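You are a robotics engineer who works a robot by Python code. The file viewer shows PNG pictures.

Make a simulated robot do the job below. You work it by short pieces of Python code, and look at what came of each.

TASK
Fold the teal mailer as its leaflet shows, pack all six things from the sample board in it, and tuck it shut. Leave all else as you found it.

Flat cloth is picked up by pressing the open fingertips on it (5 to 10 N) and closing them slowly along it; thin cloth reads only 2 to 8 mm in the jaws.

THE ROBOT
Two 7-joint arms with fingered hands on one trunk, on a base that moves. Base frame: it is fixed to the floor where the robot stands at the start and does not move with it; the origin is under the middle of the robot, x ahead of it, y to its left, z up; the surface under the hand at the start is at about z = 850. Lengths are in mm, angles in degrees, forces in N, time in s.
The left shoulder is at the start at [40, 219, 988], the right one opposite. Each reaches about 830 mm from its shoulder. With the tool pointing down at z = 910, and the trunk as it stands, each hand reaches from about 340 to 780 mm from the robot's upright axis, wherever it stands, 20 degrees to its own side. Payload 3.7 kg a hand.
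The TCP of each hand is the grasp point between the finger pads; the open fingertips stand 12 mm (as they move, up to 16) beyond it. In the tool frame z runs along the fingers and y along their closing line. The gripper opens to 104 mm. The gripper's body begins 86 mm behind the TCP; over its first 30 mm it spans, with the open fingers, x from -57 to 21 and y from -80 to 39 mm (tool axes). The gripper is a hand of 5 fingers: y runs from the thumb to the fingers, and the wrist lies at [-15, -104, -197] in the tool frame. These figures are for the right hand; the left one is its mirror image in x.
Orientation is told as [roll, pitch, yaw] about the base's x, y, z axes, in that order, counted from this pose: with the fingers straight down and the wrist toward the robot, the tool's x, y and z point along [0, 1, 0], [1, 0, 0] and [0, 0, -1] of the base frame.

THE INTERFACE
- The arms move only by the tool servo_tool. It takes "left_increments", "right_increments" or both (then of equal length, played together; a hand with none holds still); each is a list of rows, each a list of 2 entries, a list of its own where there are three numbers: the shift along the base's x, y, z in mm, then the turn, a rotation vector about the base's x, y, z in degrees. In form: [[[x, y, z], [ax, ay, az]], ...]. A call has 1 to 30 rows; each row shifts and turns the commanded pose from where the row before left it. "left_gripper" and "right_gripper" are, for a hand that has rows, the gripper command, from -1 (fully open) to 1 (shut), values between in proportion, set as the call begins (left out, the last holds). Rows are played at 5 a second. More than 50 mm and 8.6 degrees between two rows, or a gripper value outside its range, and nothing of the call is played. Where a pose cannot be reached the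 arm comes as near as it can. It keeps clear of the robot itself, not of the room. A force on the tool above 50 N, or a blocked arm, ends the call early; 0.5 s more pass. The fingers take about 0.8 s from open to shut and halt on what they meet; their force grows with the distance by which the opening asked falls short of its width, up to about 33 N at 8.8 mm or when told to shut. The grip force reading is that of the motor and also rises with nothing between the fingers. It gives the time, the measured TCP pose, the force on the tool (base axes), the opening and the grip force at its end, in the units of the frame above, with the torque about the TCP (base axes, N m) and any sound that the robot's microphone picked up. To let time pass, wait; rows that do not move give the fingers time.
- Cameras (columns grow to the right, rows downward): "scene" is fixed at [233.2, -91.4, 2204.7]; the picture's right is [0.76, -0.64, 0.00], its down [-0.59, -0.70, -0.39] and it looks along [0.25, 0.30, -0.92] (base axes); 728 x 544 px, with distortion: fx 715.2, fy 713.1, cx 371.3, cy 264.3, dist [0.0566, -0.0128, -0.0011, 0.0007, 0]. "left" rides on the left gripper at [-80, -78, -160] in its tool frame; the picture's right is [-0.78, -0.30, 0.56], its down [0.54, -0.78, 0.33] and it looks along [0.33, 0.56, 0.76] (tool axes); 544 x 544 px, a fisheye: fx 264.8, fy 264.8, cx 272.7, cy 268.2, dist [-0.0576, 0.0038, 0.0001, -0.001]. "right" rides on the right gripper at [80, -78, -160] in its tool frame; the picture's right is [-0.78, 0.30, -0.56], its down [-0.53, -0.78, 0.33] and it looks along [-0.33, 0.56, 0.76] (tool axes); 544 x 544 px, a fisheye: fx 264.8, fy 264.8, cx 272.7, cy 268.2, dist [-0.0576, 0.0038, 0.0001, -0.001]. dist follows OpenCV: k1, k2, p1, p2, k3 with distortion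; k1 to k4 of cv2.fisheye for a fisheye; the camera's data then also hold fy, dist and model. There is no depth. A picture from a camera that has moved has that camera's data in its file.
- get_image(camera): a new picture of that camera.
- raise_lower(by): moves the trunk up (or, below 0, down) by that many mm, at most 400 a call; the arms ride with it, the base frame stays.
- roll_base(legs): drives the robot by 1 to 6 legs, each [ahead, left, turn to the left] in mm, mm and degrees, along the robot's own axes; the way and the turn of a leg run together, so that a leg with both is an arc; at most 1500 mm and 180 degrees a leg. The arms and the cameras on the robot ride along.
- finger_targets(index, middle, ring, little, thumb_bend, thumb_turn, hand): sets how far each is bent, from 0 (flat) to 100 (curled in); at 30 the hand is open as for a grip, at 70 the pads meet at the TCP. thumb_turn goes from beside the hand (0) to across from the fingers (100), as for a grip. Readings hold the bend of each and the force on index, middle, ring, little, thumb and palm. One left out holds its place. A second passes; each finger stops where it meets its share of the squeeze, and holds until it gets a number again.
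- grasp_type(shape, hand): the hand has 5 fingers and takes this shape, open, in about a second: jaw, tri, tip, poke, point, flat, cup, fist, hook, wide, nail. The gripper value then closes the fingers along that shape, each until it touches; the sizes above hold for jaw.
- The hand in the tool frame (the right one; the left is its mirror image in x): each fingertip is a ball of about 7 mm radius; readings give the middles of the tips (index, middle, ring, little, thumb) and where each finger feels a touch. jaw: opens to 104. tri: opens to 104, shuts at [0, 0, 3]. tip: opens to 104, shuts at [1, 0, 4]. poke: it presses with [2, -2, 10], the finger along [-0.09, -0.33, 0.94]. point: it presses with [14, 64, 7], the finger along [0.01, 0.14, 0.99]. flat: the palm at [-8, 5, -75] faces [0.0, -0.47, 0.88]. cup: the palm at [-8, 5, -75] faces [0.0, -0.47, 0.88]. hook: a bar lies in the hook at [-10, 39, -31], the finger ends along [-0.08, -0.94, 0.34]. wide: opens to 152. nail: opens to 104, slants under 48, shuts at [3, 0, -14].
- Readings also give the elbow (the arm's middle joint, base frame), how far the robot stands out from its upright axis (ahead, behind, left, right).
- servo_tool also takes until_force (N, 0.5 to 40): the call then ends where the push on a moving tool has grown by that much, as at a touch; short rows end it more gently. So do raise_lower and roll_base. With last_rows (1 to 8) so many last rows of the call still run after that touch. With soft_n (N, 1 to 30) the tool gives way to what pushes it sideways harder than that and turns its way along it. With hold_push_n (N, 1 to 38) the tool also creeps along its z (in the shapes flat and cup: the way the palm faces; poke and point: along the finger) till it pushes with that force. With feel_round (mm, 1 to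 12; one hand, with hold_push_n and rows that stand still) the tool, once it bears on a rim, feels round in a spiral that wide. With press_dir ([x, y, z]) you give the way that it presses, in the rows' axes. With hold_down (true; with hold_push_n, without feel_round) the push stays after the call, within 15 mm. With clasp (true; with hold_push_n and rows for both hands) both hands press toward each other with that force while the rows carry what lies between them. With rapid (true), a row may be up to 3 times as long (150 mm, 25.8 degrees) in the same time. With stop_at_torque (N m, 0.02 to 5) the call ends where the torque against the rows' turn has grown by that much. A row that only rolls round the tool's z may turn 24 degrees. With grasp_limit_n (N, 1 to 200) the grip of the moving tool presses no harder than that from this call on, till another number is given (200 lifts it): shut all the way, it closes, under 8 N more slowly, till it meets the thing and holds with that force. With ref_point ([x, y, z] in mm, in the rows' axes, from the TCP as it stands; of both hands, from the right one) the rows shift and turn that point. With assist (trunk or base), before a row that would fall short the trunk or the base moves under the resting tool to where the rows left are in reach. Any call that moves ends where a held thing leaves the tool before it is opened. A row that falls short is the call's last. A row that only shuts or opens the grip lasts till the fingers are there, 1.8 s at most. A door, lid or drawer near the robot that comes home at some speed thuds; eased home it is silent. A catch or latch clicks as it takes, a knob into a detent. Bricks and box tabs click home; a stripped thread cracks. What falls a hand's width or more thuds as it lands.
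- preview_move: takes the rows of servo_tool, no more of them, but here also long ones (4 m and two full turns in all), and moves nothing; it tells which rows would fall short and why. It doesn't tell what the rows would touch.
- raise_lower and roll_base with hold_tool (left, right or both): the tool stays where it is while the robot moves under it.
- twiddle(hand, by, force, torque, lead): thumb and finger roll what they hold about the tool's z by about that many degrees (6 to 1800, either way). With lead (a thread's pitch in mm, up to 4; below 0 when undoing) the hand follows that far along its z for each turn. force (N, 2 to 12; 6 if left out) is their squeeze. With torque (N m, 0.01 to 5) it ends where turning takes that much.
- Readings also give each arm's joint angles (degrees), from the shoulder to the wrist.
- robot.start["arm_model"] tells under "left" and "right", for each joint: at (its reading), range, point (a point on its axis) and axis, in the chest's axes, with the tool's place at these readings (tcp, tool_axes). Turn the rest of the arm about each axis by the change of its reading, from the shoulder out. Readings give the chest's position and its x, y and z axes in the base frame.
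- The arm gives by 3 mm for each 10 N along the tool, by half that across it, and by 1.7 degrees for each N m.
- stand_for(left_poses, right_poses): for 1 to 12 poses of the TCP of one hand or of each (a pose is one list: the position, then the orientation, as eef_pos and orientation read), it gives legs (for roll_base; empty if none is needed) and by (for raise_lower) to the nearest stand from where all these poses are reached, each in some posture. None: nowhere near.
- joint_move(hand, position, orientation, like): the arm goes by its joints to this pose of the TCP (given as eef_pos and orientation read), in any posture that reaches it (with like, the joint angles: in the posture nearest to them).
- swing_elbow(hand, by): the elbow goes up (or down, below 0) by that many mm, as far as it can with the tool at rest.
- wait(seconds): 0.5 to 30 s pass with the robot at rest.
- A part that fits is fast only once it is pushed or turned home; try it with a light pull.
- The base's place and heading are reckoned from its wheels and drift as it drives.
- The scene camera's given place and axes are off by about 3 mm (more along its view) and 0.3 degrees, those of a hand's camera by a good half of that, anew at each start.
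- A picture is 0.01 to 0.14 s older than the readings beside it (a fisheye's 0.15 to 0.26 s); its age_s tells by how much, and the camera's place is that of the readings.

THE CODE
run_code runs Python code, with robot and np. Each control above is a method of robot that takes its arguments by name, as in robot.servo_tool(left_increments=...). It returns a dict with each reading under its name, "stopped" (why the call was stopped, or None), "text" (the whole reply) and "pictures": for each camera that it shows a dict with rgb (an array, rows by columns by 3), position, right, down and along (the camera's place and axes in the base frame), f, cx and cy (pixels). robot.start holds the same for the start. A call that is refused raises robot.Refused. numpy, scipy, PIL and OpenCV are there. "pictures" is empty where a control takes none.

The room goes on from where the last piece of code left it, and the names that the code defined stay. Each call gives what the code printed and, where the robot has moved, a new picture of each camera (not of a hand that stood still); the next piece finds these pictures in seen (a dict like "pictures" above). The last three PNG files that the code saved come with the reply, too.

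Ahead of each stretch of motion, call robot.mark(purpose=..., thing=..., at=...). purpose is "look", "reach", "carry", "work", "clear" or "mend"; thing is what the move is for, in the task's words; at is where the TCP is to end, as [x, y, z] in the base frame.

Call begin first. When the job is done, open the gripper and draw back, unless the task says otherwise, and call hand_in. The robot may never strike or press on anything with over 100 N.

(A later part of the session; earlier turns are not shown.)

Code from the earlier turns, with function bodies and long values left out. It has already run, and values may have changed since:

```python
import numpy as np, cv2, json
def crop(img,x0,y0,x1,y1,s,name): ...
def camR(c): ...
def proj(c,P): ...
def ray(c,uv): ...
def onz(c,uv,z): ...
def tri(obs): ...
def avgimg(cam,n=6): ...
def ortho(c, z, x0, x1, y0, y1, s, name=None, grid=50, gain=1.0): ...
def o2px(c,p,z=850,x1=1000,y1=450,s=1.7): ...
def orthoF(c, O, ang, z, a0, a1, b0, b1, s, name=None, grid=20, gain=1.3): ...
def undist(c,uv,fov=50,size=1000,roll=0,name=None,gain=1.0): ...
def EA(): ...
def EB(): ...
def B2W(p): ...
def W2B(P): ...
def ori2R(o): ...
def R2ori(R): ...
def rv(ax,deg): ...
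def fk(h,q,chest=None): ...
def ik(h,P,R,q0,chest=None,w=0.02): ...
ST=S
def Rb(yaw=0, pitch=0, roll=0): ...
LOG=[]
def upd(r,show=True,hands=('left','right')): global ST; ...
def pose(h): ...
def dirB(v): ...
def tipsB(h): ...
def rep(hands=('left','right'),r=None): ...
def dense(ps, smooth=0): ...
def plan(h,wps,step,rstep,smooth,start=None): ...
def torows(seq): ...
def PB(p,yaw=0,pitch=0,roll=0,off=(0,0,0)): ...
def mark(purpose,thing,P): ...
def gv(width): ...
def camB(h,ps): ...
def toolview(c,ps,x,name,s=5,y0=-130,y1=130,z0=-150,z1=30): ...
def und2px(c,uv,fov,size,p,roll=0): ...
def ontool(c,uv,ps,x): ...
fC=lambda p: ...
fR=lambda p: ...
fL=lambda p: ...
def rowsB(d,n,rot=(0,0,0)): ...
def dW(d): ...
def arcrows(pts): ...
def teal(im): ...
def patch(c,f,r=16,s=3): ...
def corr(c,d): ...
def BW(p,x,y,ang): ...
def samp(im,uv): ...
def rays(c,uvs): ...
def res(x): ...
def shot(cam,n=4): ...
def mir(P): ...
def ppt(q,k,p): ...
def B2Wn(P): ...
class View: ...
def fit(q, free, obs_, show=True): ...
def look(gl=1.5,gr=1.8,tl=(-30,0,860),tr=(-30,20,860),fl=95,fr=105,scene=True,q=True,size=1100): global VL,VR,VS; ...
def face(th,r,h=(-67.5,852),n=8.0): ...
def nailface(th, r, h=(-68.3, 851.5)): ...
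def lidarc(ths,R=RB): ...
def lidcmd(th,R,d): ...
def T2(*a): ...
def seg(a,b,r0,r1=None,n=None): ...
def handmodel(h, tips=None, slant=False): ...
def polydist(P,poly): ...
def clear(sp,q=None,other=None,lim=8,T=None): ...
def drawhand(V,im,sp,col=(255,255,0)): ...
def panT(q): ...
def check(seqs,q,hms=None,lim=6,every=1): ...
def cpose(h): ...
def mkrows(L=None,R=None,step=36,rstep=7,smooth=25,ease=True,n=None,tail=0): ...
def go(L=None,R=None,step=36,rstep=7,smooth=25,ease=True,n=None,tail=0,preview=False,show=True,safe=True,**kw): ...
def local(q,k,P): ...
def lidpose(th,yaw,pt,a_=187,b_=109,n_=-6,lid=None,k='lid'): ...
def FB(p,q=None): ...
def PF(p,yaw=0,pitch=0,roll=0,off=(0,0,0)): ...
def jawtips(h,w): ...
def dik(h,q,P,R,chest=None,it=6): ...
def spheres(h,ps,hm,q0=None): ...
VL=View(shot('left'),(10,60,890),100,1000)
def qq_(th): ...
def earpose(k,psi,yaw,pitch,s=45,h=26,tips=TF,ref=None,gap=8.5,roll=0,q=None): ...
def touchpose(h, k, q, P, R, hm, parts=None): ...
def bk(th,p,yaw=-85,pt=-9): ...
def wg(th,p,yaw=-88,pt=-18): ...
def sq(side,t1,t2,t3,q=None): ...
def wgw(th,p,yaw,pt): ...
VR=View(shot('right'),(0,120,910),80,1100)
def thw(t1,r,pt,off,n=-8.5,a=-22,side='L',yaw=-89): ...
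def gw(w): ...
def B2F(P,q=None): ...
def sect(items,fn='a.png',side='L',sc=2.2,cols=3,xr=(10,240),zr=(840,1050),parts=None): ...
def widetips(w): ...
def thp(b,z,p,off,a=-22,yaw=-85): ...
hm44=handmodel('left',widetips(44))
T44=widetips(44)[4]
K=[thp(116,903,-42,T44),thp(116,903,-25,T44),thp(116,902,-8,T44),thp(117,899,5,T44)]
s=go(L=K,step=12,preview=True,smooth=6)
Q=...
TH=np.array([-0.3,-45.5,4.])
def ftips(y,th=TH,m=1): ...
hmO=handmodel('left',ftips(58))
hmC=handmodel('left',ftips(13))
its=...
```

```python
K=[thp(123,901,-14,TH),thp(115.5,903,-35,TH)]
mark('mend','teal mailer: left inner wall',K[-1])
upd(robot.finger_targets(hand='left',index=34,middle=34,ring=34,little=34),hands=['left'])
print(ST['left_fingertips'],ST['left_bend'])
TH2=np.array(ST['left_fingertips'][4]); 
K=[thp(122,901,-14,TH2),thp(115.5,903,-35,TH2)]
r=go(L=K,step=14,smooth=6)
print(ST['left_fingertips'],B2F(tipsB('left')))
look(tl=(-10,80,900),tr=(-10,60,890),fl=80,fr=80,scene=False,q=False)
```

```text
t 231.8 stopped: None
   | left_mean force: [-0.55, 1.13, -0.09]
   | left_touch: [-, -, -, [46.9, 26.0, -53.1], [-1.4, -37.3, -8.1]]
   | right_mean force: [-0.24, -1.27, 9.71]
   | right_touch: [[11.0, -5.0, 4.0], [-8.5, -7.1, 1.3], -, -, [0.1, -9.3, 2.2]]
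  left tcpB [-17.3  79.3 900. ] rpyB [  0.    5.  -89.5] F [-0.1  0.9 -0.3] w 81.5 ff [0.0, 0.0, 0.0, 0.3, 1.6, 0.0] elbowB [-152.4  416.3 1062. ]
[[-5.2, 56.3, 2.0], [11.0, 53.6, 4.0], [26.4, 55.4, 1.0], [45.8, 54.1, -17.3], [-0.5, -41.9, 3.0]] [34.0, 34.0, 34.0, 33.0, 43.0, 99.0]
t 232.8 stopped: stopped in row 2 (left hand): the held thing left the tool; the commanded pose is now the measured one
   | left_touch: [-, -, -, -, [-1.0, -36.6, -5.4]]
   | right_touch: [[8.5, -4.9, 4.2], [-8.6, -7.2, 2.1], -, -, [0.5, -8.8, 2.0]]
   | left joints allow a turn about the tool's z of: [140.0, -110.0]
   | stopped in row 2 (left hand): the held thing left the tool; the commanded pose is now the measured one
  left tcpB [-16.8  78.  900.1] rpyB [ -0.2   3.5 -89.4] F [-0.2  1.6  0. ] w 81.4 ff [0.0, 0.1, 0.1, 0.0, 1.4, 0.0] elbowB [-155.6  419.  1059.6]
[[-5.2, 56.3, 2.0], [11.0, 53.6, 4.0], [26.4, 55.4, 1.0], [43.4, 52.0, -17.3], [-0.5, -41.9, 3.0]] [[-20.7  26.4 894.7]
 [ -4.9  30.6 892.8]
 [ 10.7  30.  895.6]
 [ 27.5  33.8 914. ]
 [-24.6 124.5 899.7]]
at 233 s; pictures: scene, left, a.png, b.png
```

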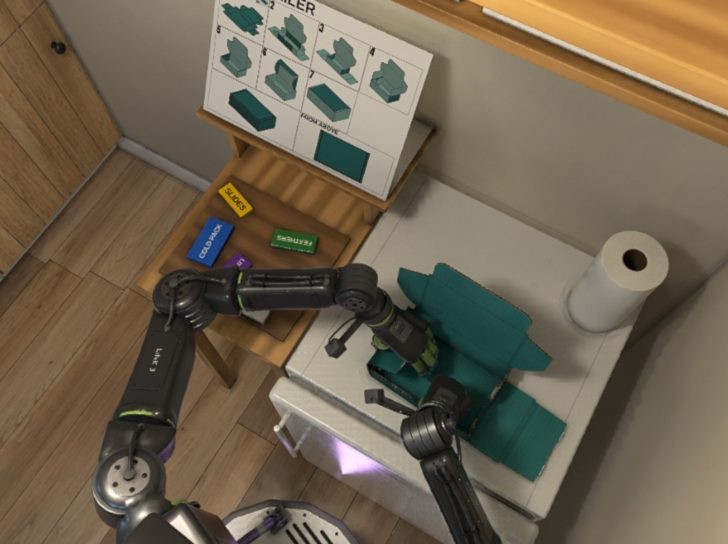

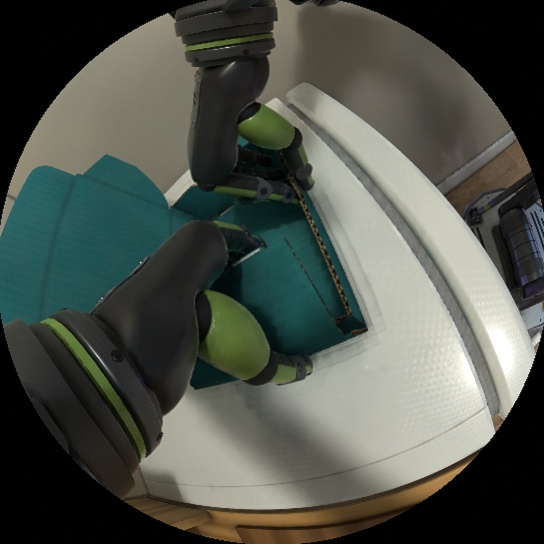

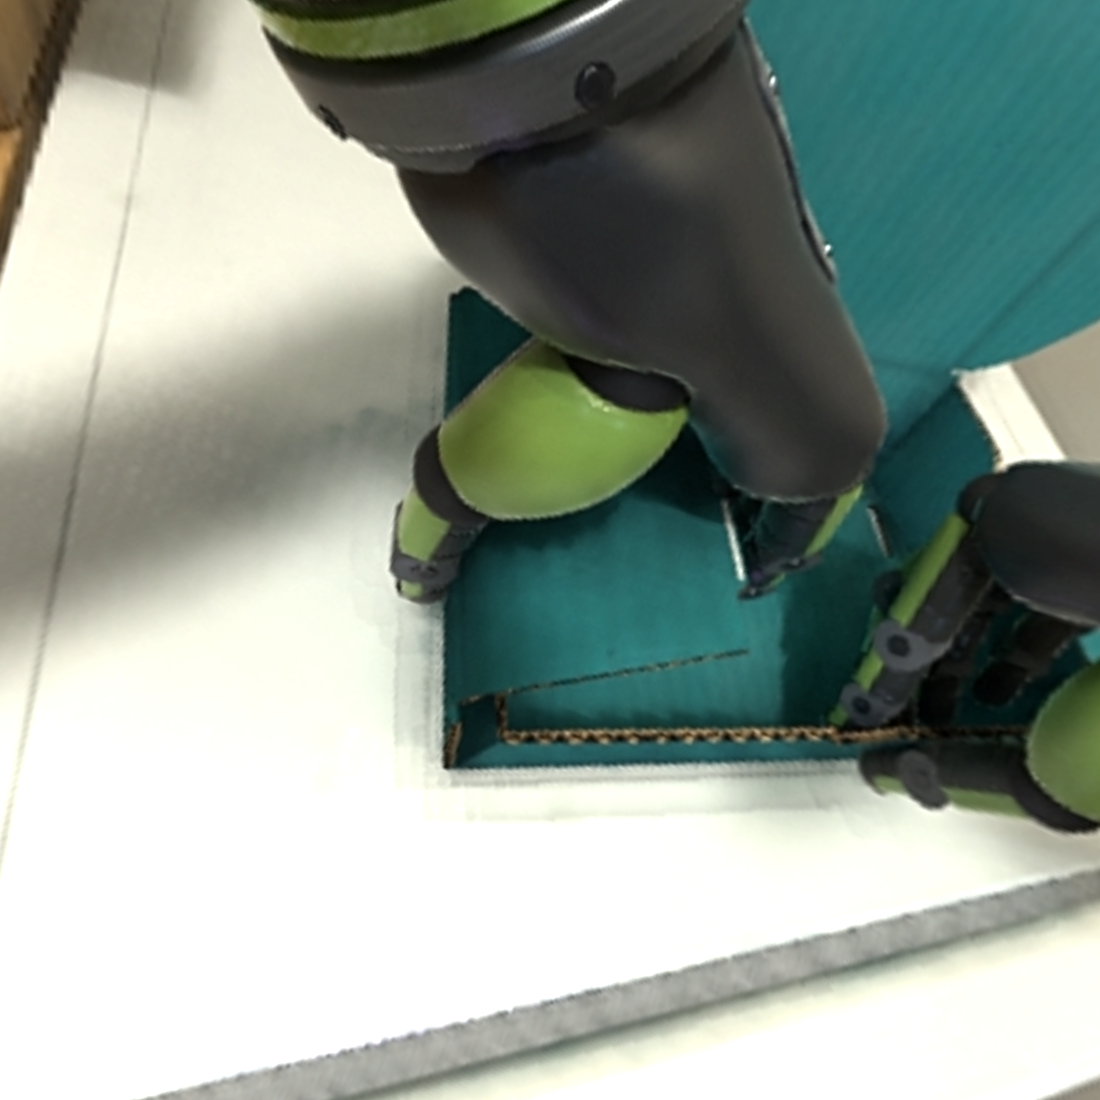

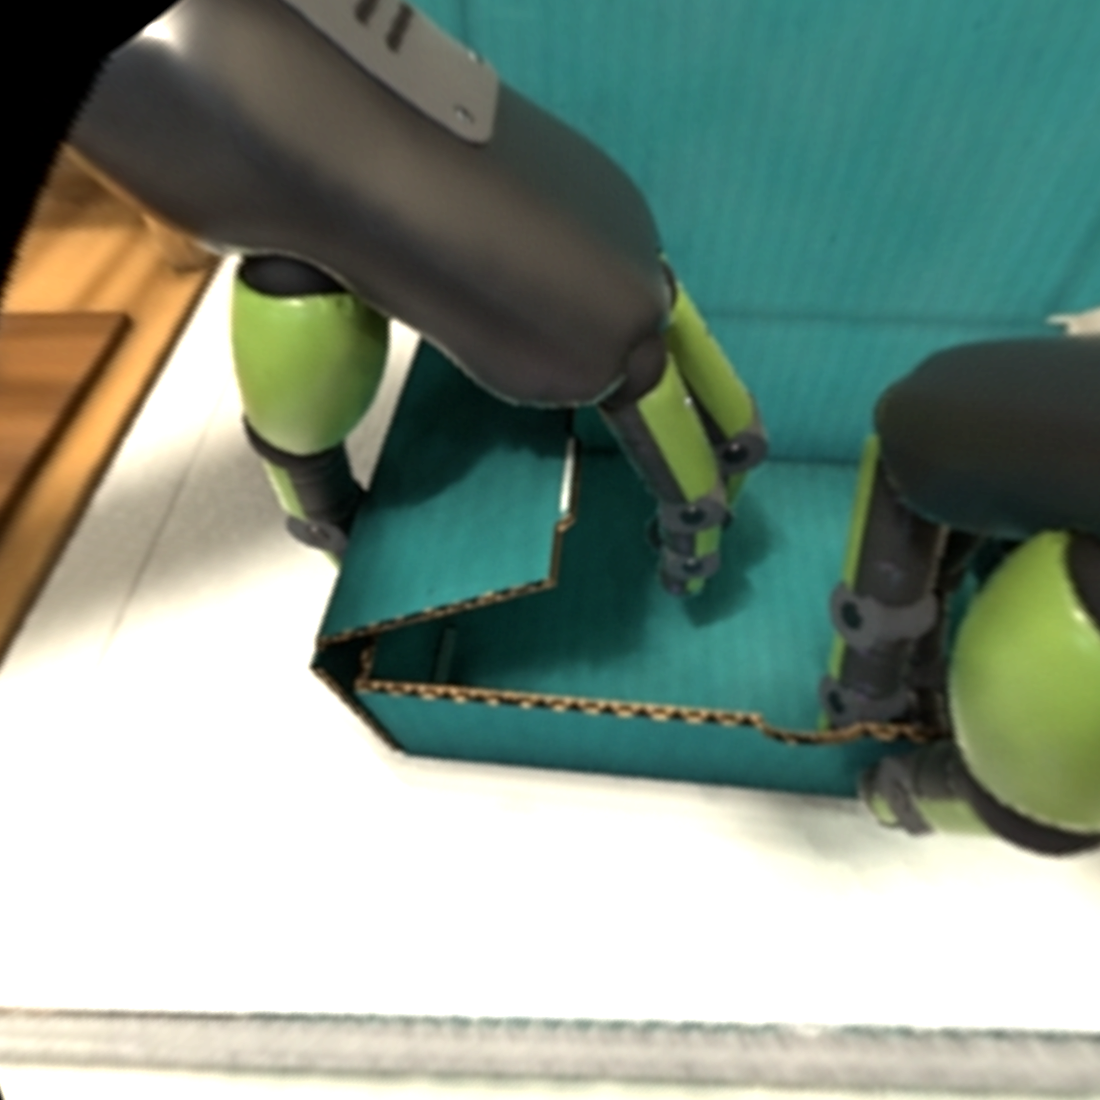

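```python
TH2=np.array(ST['left_fingertips'][4]); 
K=[thp(121,901,-14,TH2),thp(115.5,903,-35,TH2)]
mark('mend','teal mailer: left inner wall',K[-1])
r=go(L=K,step=14,smooth=6)
print(ST['left_fingertips'],B2F(tipsB('left')),ST['right_fingertips'])
look(tl=(-10,80,900),tr=(-10,60,890),fl=80,fr=80,scene=False,q=False)
```

```text
t 234.6 stopped: None
   | left_touch: [-, -, -, -, [-0.9, -38.5, 5.7]]
   | right_touch: [[5.5, -4.7, 2.7], [-10.1, -7.2, 1.3], -, -, [-0.6, -8.7, 1.6]]
   | left joints allow a turn about the tool's z of: [140.0, -30.0]
  left tcpB [-15.4  79.  930.9] rpyB [  0.8 -34.8 -89.7] F [-0.8  2.4 -0.9] w 83.5 ff [0.0, 0.1, 0.0, 0.0, 2.4, 0.1] elbowB [-213.6  480.1 1000.9]
[[-5.2, 56.3, 2.0], [11.0, 53.6, 4.0], [26.4, 55.4, 1.0], [42.7, 52.8, -17.6], [-1.2, -43.3, 2.9]] [[-20.4  36.2 961.3]
 [ -4.3  38.8 958.3]
 [ 11.   40.4 962. ]
 [ 25.9  54.5 976. ]
 [-23.  117.6 903.8]] [[5.5, -0.7, 3.3], [-9.5, -1.8, 0.5], [-26.6, 0.4, -0.6], [-42.8, 0.3, -12.0], [-0.5, -13.9, 3.3]]
at 235 s; pictures: scene, left, a.png, b.png
```

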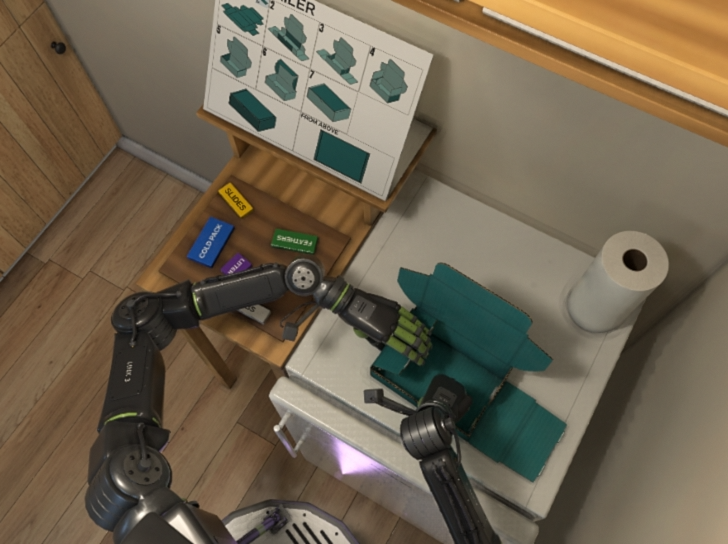

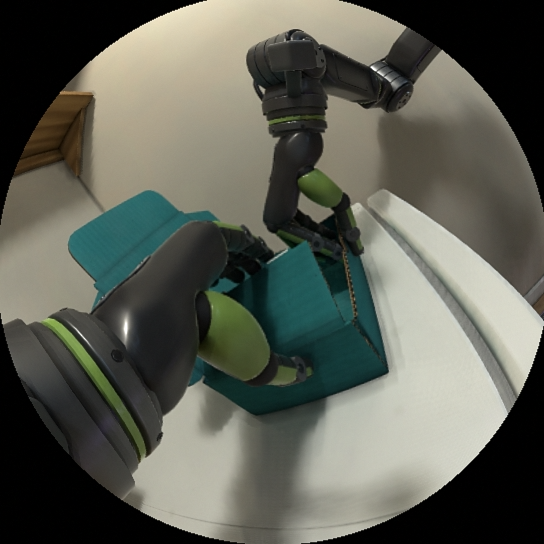

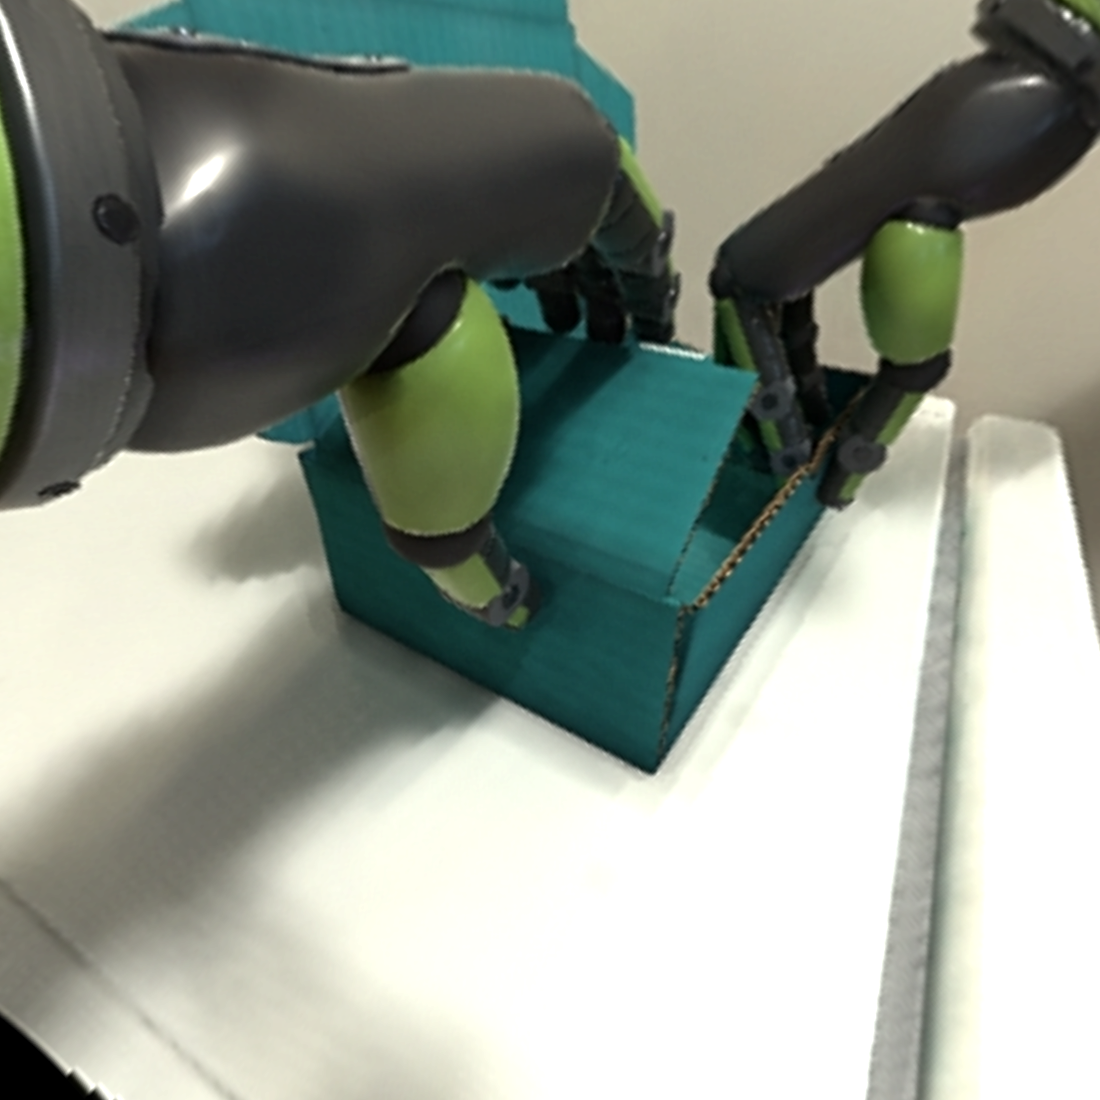

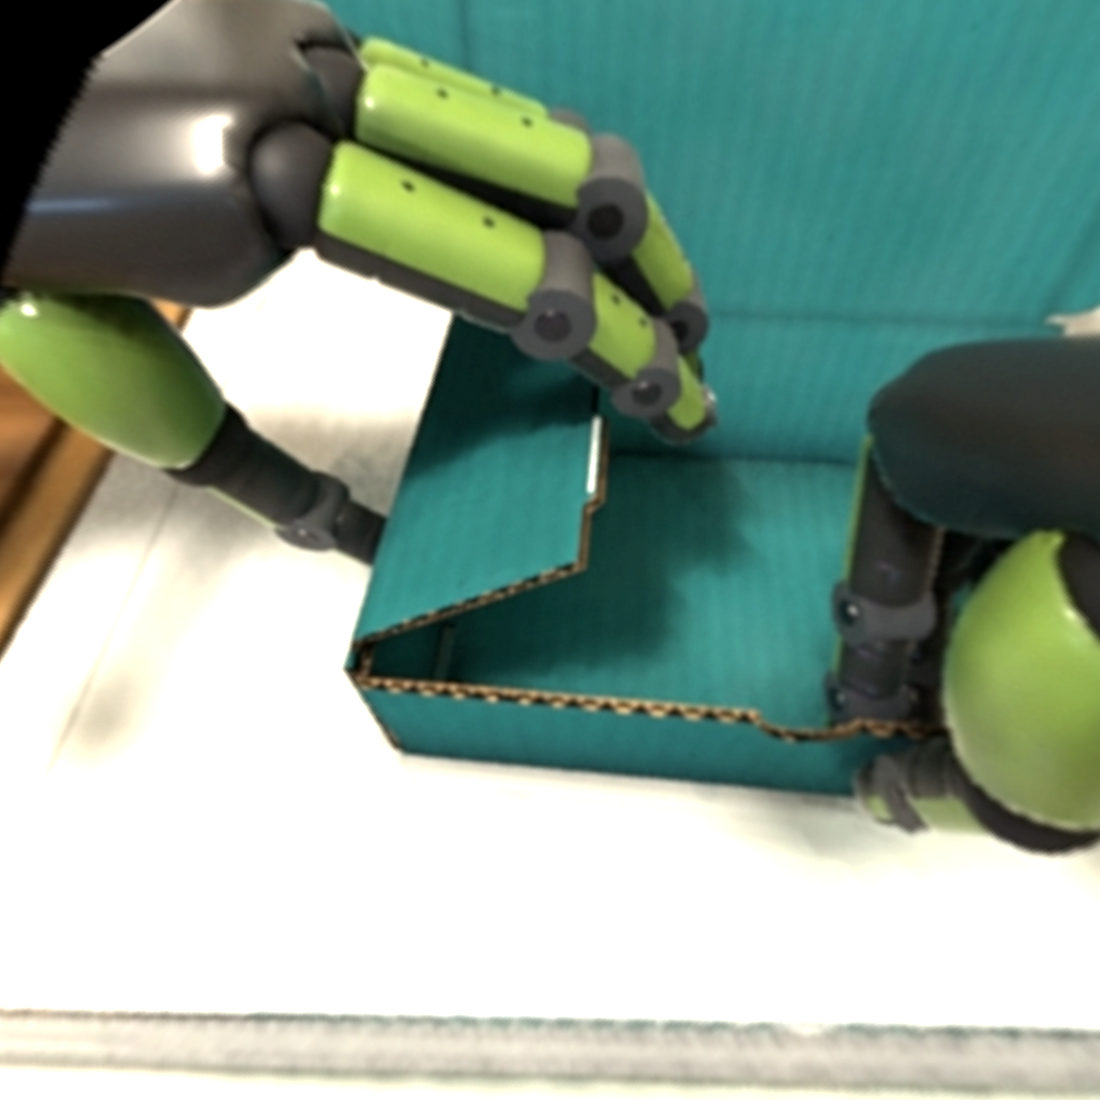

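```python
Q=fit(Q,['sideL','ridgeL','inL','front','da','db'],[(VR,(348,668),'sideL',(-69,172)),(VR,(357,645),'inL',(-66,179)),(VR,(582,568),'inL',(-63.5,241.5)),(VL,(755,375),'inL',(-63.5,241.5)),(VL,(682,606),'sideL',(-69,172)),(VR,(361,683),'front',(-133.3,104)),(VR,(756,717),'front',(-133.3,10)),(VR,(402,752),'floor',(-70.5,107.5,-1.5)),(VL,(655,771),'floor',(-70.5,107.5,-1.5)),(VL,(342,608),'floor',(70,107.5,-1.5))])
VR.img('b.png',Q,gain=1.8); VL.img('a.png',Q,gain=1.5); VS=View(shot('scene'),(60,0,880),26,1100); VS.img('c.png',Q,gain=1.4)
print(B2F(tipsB('right')))
```

```text
{'sideL': np.float64(88.8), 'ridgeL': np.float64(36.5), 'inL': np.float64(21.8), 'front': np.float64(85.6), 'da': np.float64(-2.1), 'db': np.float64(-5.4)} res [ 0.6 -3.   1.4 -1.5  1.6 -1.2  3.  -1.1 -1.1 -0.  -1.3 -0.7  1.6  0.6 -0.9  2.3  3.3  0.   2.2  1.4]
[[-67.2 -17.2 889.1]
 [-66.6 -32.2 892. ]
 [-62.7 -49.1 892.8]
 [-60.2 -65.1 904.1]
 [-79.7 -24.4 890.4]]
at 235 s; pictures: b.png, a.png, c.png
```

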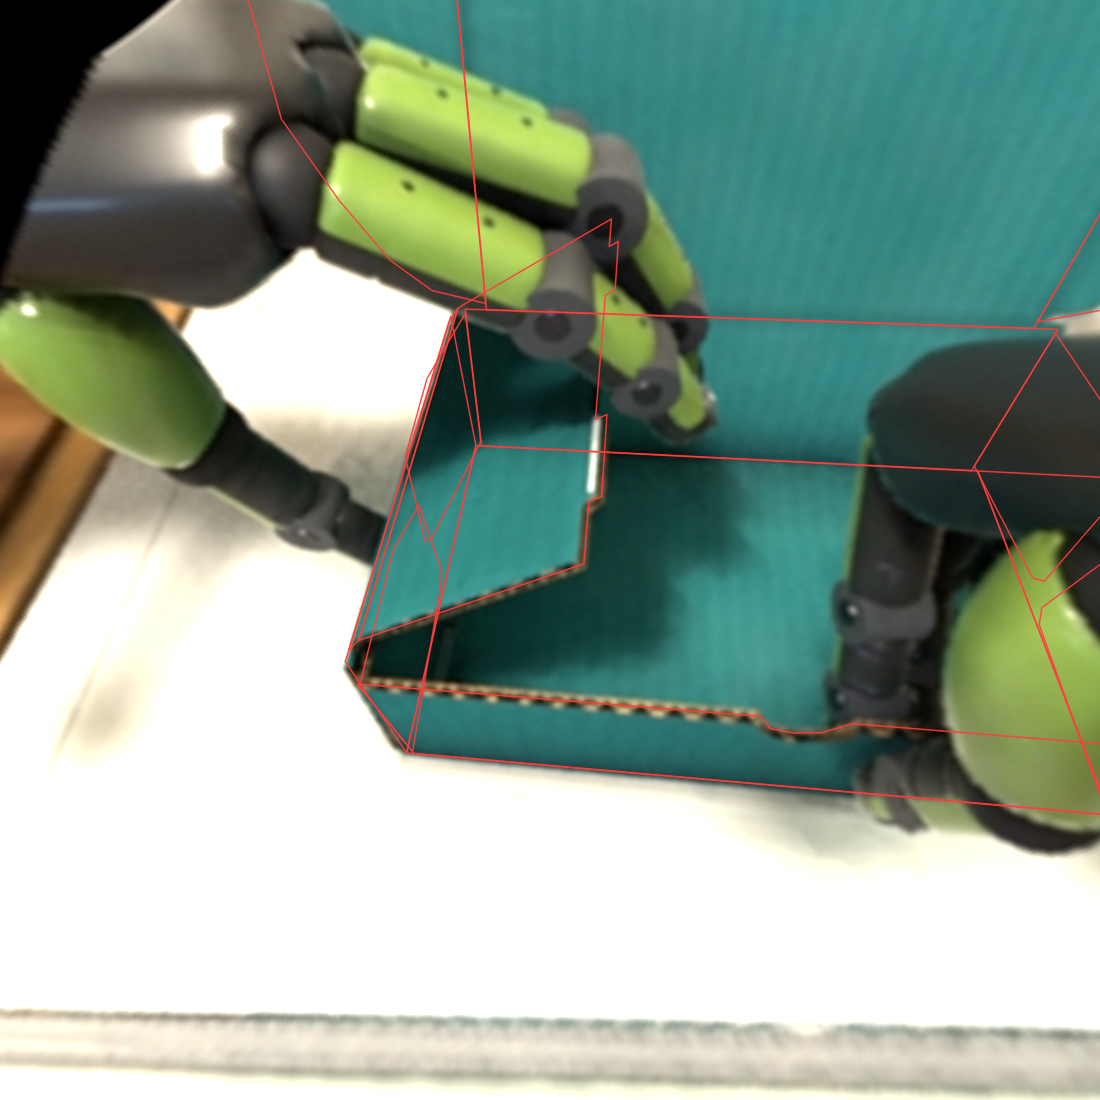

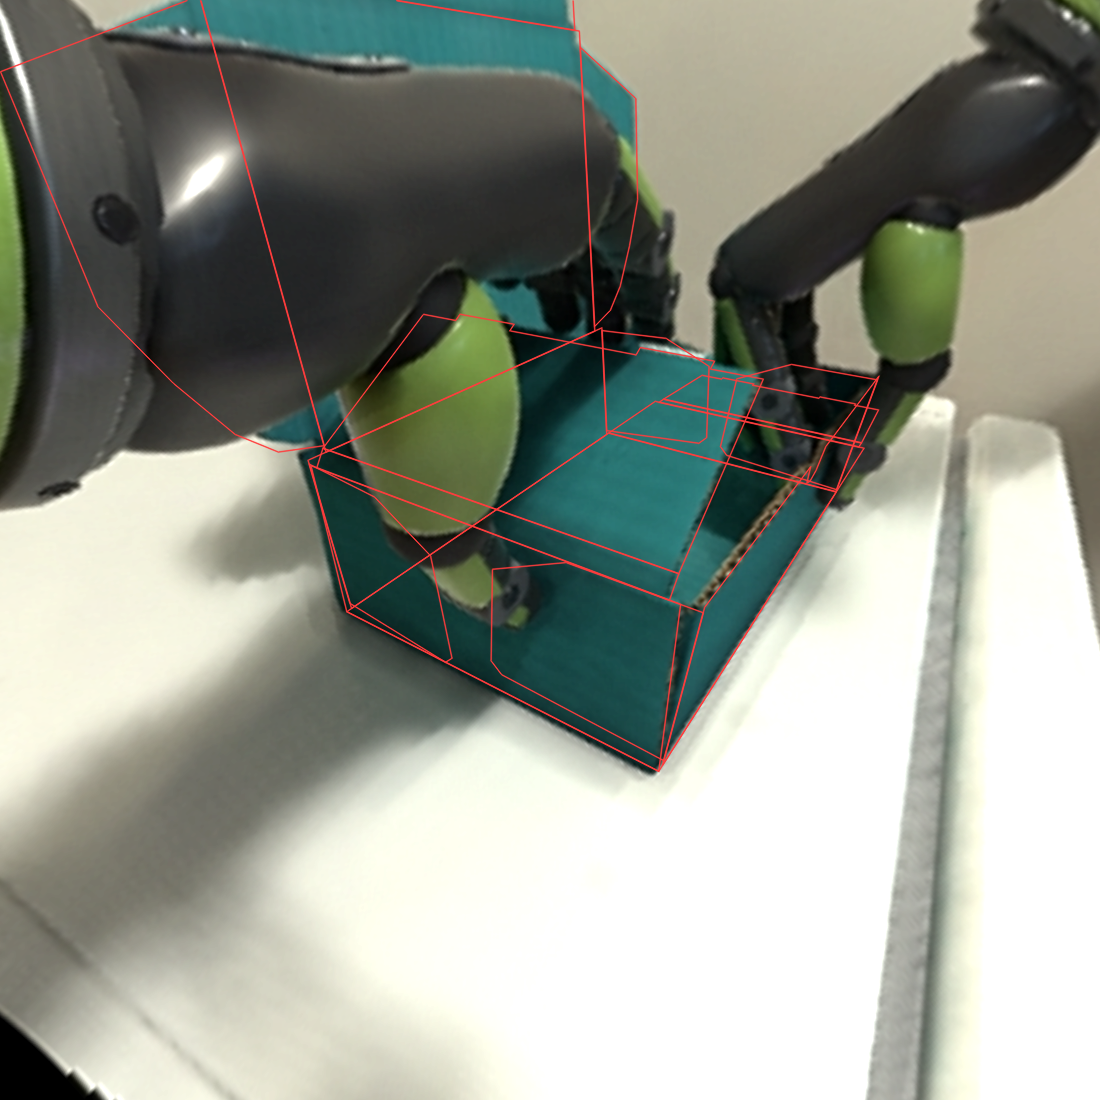

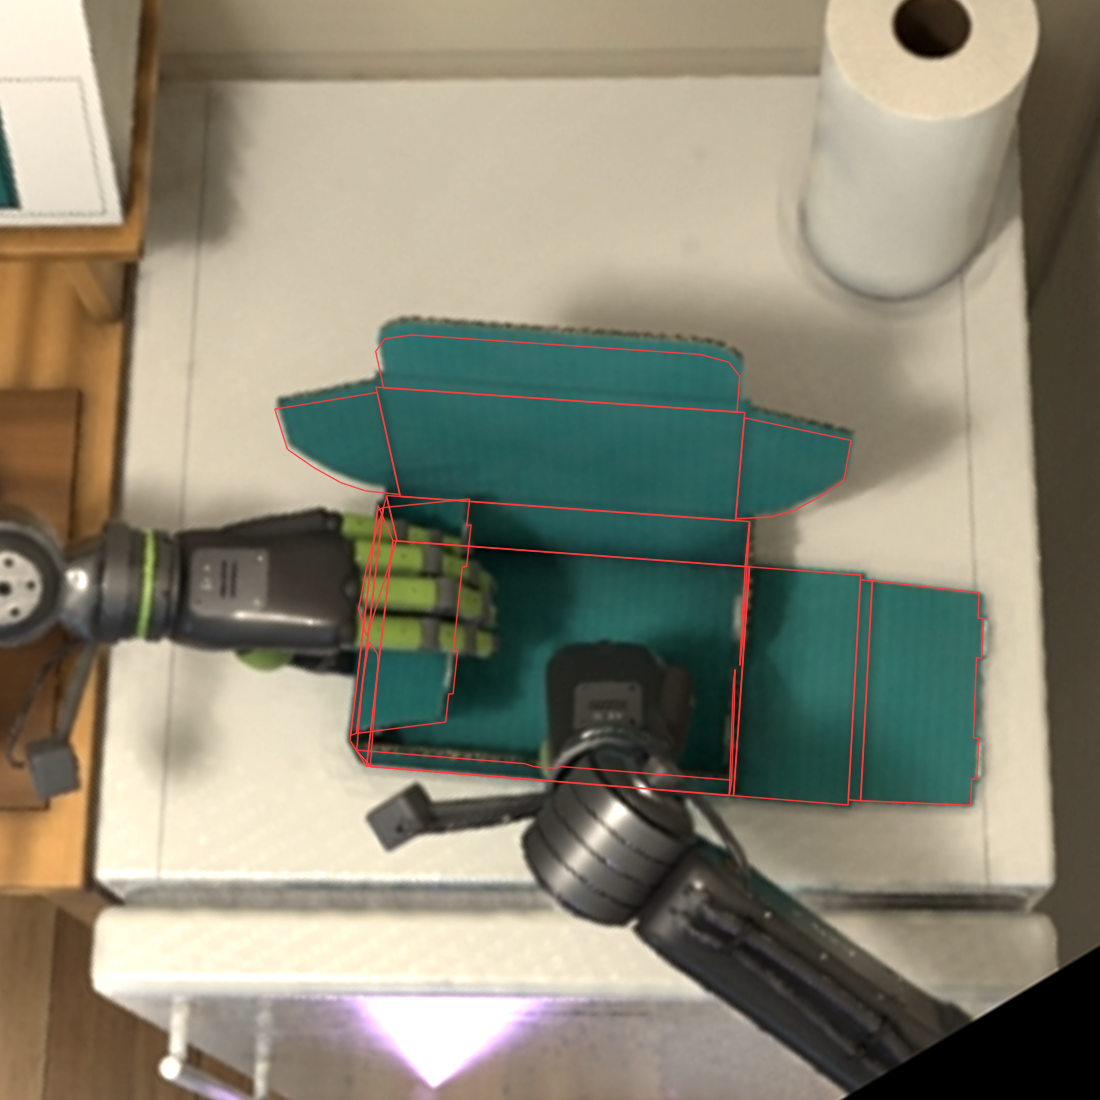

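```python
Q['back']=82
TH2=np.array([-1,-43,3.])
K=[thp(115.5,906,-47,TH2)]
mark('work','teal mailer: left inner wall',K[-1])
r=go(L=K,step=14,smooth=6,show=False)
upd(robot.finger_targets(hand='left',index=66,middle=66,ring=66,little=62))
print(ST['left_fingertips'],B2F(tipsB('left')),ST['right_fingertips'])
look(tl=(-10,80,900),tr=(-10,60,890),fl=80,fr=80,scene=False,q=False)
```

```text
t 236.7 stopped: None
   | left_mean force: [-1.5, 2.95, -0.92]
   | left_touch: [-, -, -, -, [-0.8, -40.0, 7.0]]
   | right_mean force: [0.22, -1.19, 10.03]
   | right_touch: [[6.2, -4.6, 4.5], [-10.0, -6.2, 3.0], -, -, [-0.5, -9.3, 2.2]]
  left tcpB [-13.6  86.1 940.1] rpyB [ -0.9 -47.1 -88.9] F [ 0.6  2.9 -0.7] w 41.5 ff [0.0, 0.3, 0.0, 0.0, 3.1, 0.1] elbowB [-233.1  480.3  975.9]
  right tcpB [-68.9 -23.1 892.5] rpyB [0.2 5.7 0.8] F [-0.4 -1.6  8.6] w 0.1 ff [14.2, 3.3, 0.1, 0.0, 16.8, 0.0] elbowB [-326.7 -259.5 1016.8]
[[-6.1, 12.2, 4.4], [11.0, 13.0, 2.6], [28.1, 12.8, -0.6], [45.5, 33.7, -10.5], [-1.0, -44.1, 2.9]] [[-23.5  78.4 946.1]
 [ -6.5  80.6 947.7]
 [ 10.3  84.5 949.6]
 [ 28.5  79.  971.4]
 [-22.2 118.  905.8]] [[5.5, -0.7, 3.3], [-9.7, -2.1, 2.6], [-26.6, 0.4, -0.6], [-42.8, 0.3, -12.0], [-0.5, -13.9, 3.3]]
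at 237 s; pictures: scene, left, a.png, b.png
```

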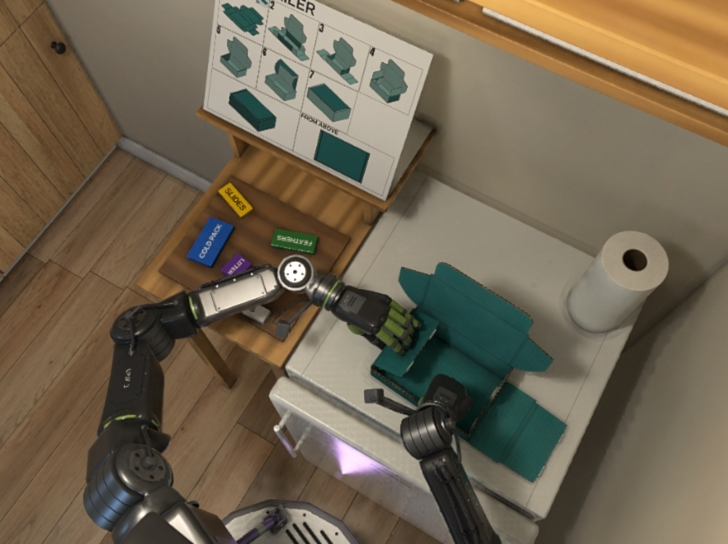

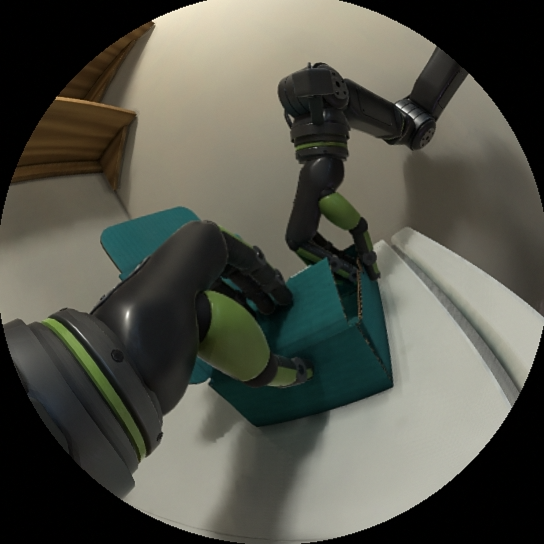

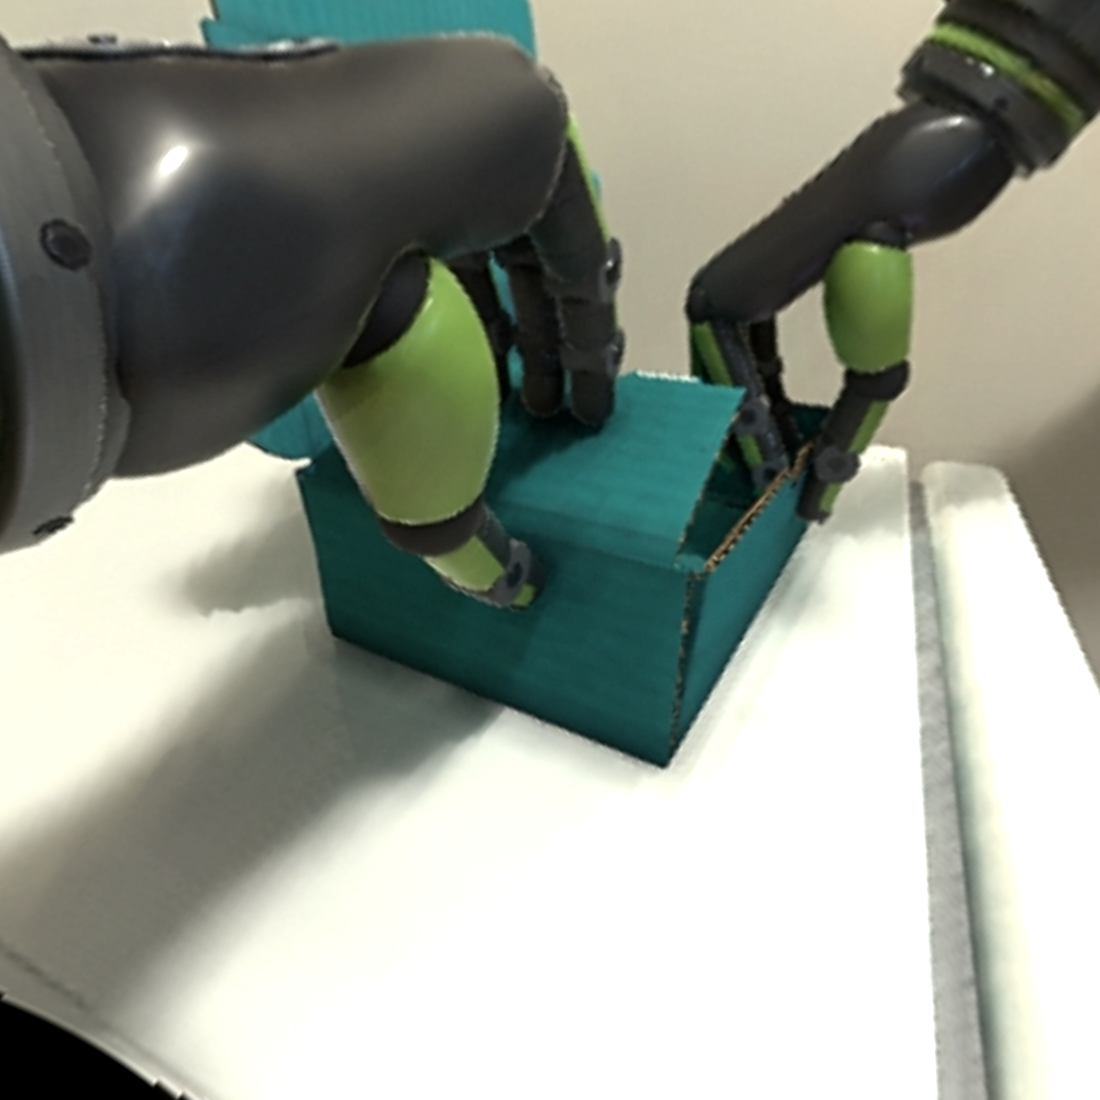

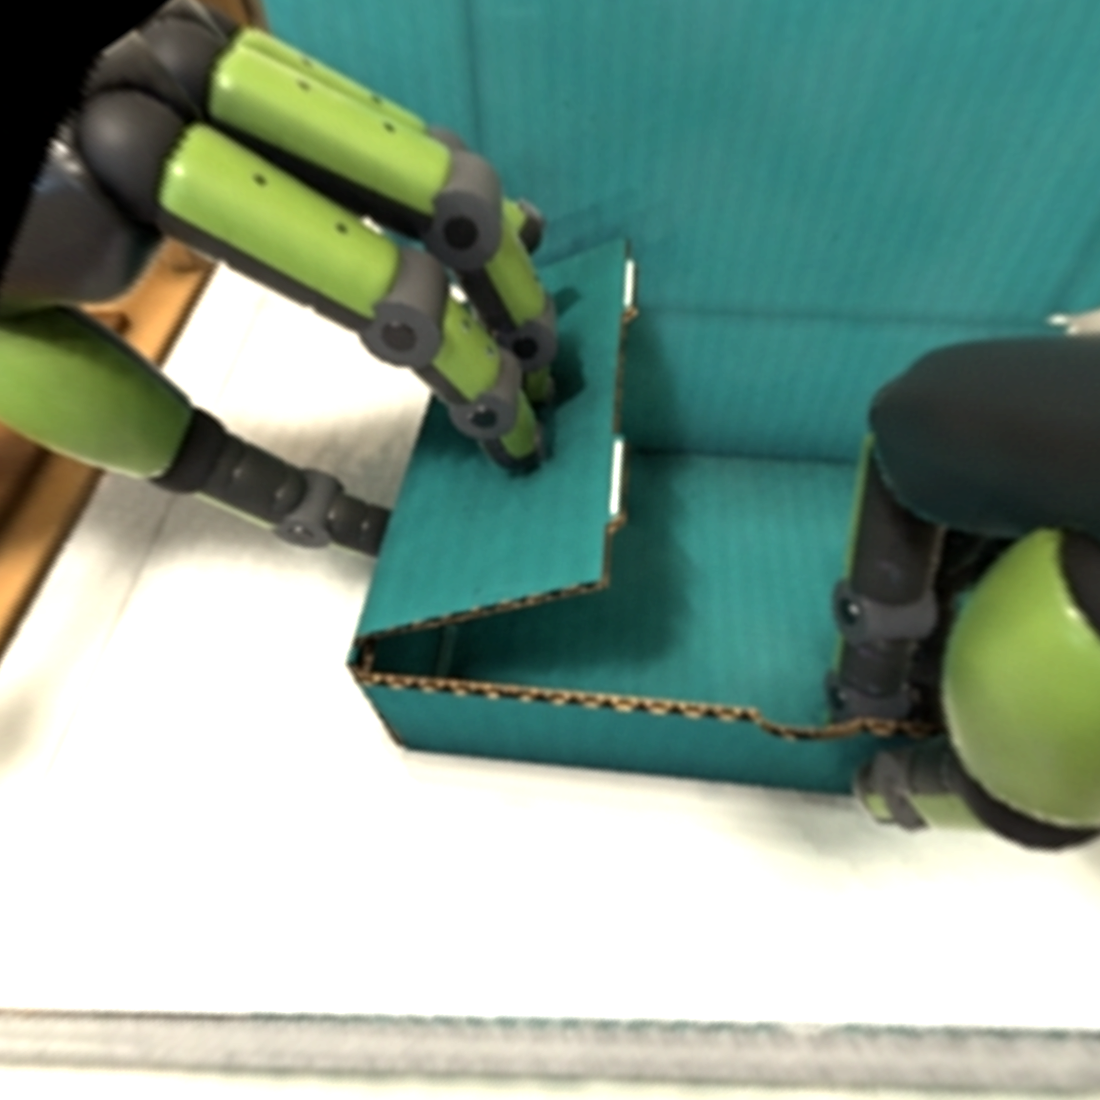

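```python
TH2=np.array([-1,-43.5,3.])
K=[thp(116,905,-30,TH2),thp(116,903,-15,TH2),thp(116,901,0,TH2),thp(117,895,8,TH2)]
s=go(L=K,step=12,preview=True,smooth=6)
check(s,lambda u: sq('L',89,35+40*u,30+40*u),lim=0)
mark('work','teal mailer: left inner wall',K[-1])
r=go(L=K,step=12,smooth=6,until_force=10)
look(tl=(-10,80,900),tr=(-10,60,890),fl=80,fr=80,scene=False,q=False)
print(ST['left_fingertips'],B2F(tipsB('left')))
```

```text
9 rows; every row is in reach
t 239.4 stopped: None
   | left_touch: [-, [14.7, 14.5, 12.2], -, -, [-0.2, -40.5, -16.4]]
   | right_touch: [[4.7, -4.0, 4.3], [-10.5, -5.7, 3.1], -, -, [0.2, -9.0, 1.6]]
   | left joints allow a turn about the tool's z of: [130.0, -100.0]
  left tcpB [-13.3  67.5 894.9] rpyB [  0.2   7.9 -89.8] F [0.1 3.3 6. ] w 42.4 ff [0.0, 1.3, 0.0, 0.1, 5.3, 0.0] elbowB [-145.7  397.8 1064.2]
[[-6.1, 12.2, 4.4], [9.0, 15.8, 5.8], [28.1, 12.8, -0.6], [46.6, 35.2, -10.6], [0.7, -44.9, 3.6]] [[-22.   59.8 888.8]
 [ -6.7  57.7 887. ]
 [ 12.2  61.3 893.8]
 [ 32.5  39.2 900.7]
 [-19.7 116.6 897.5]]
at 239 s; pictures: scene, left, a.png, b.png
```

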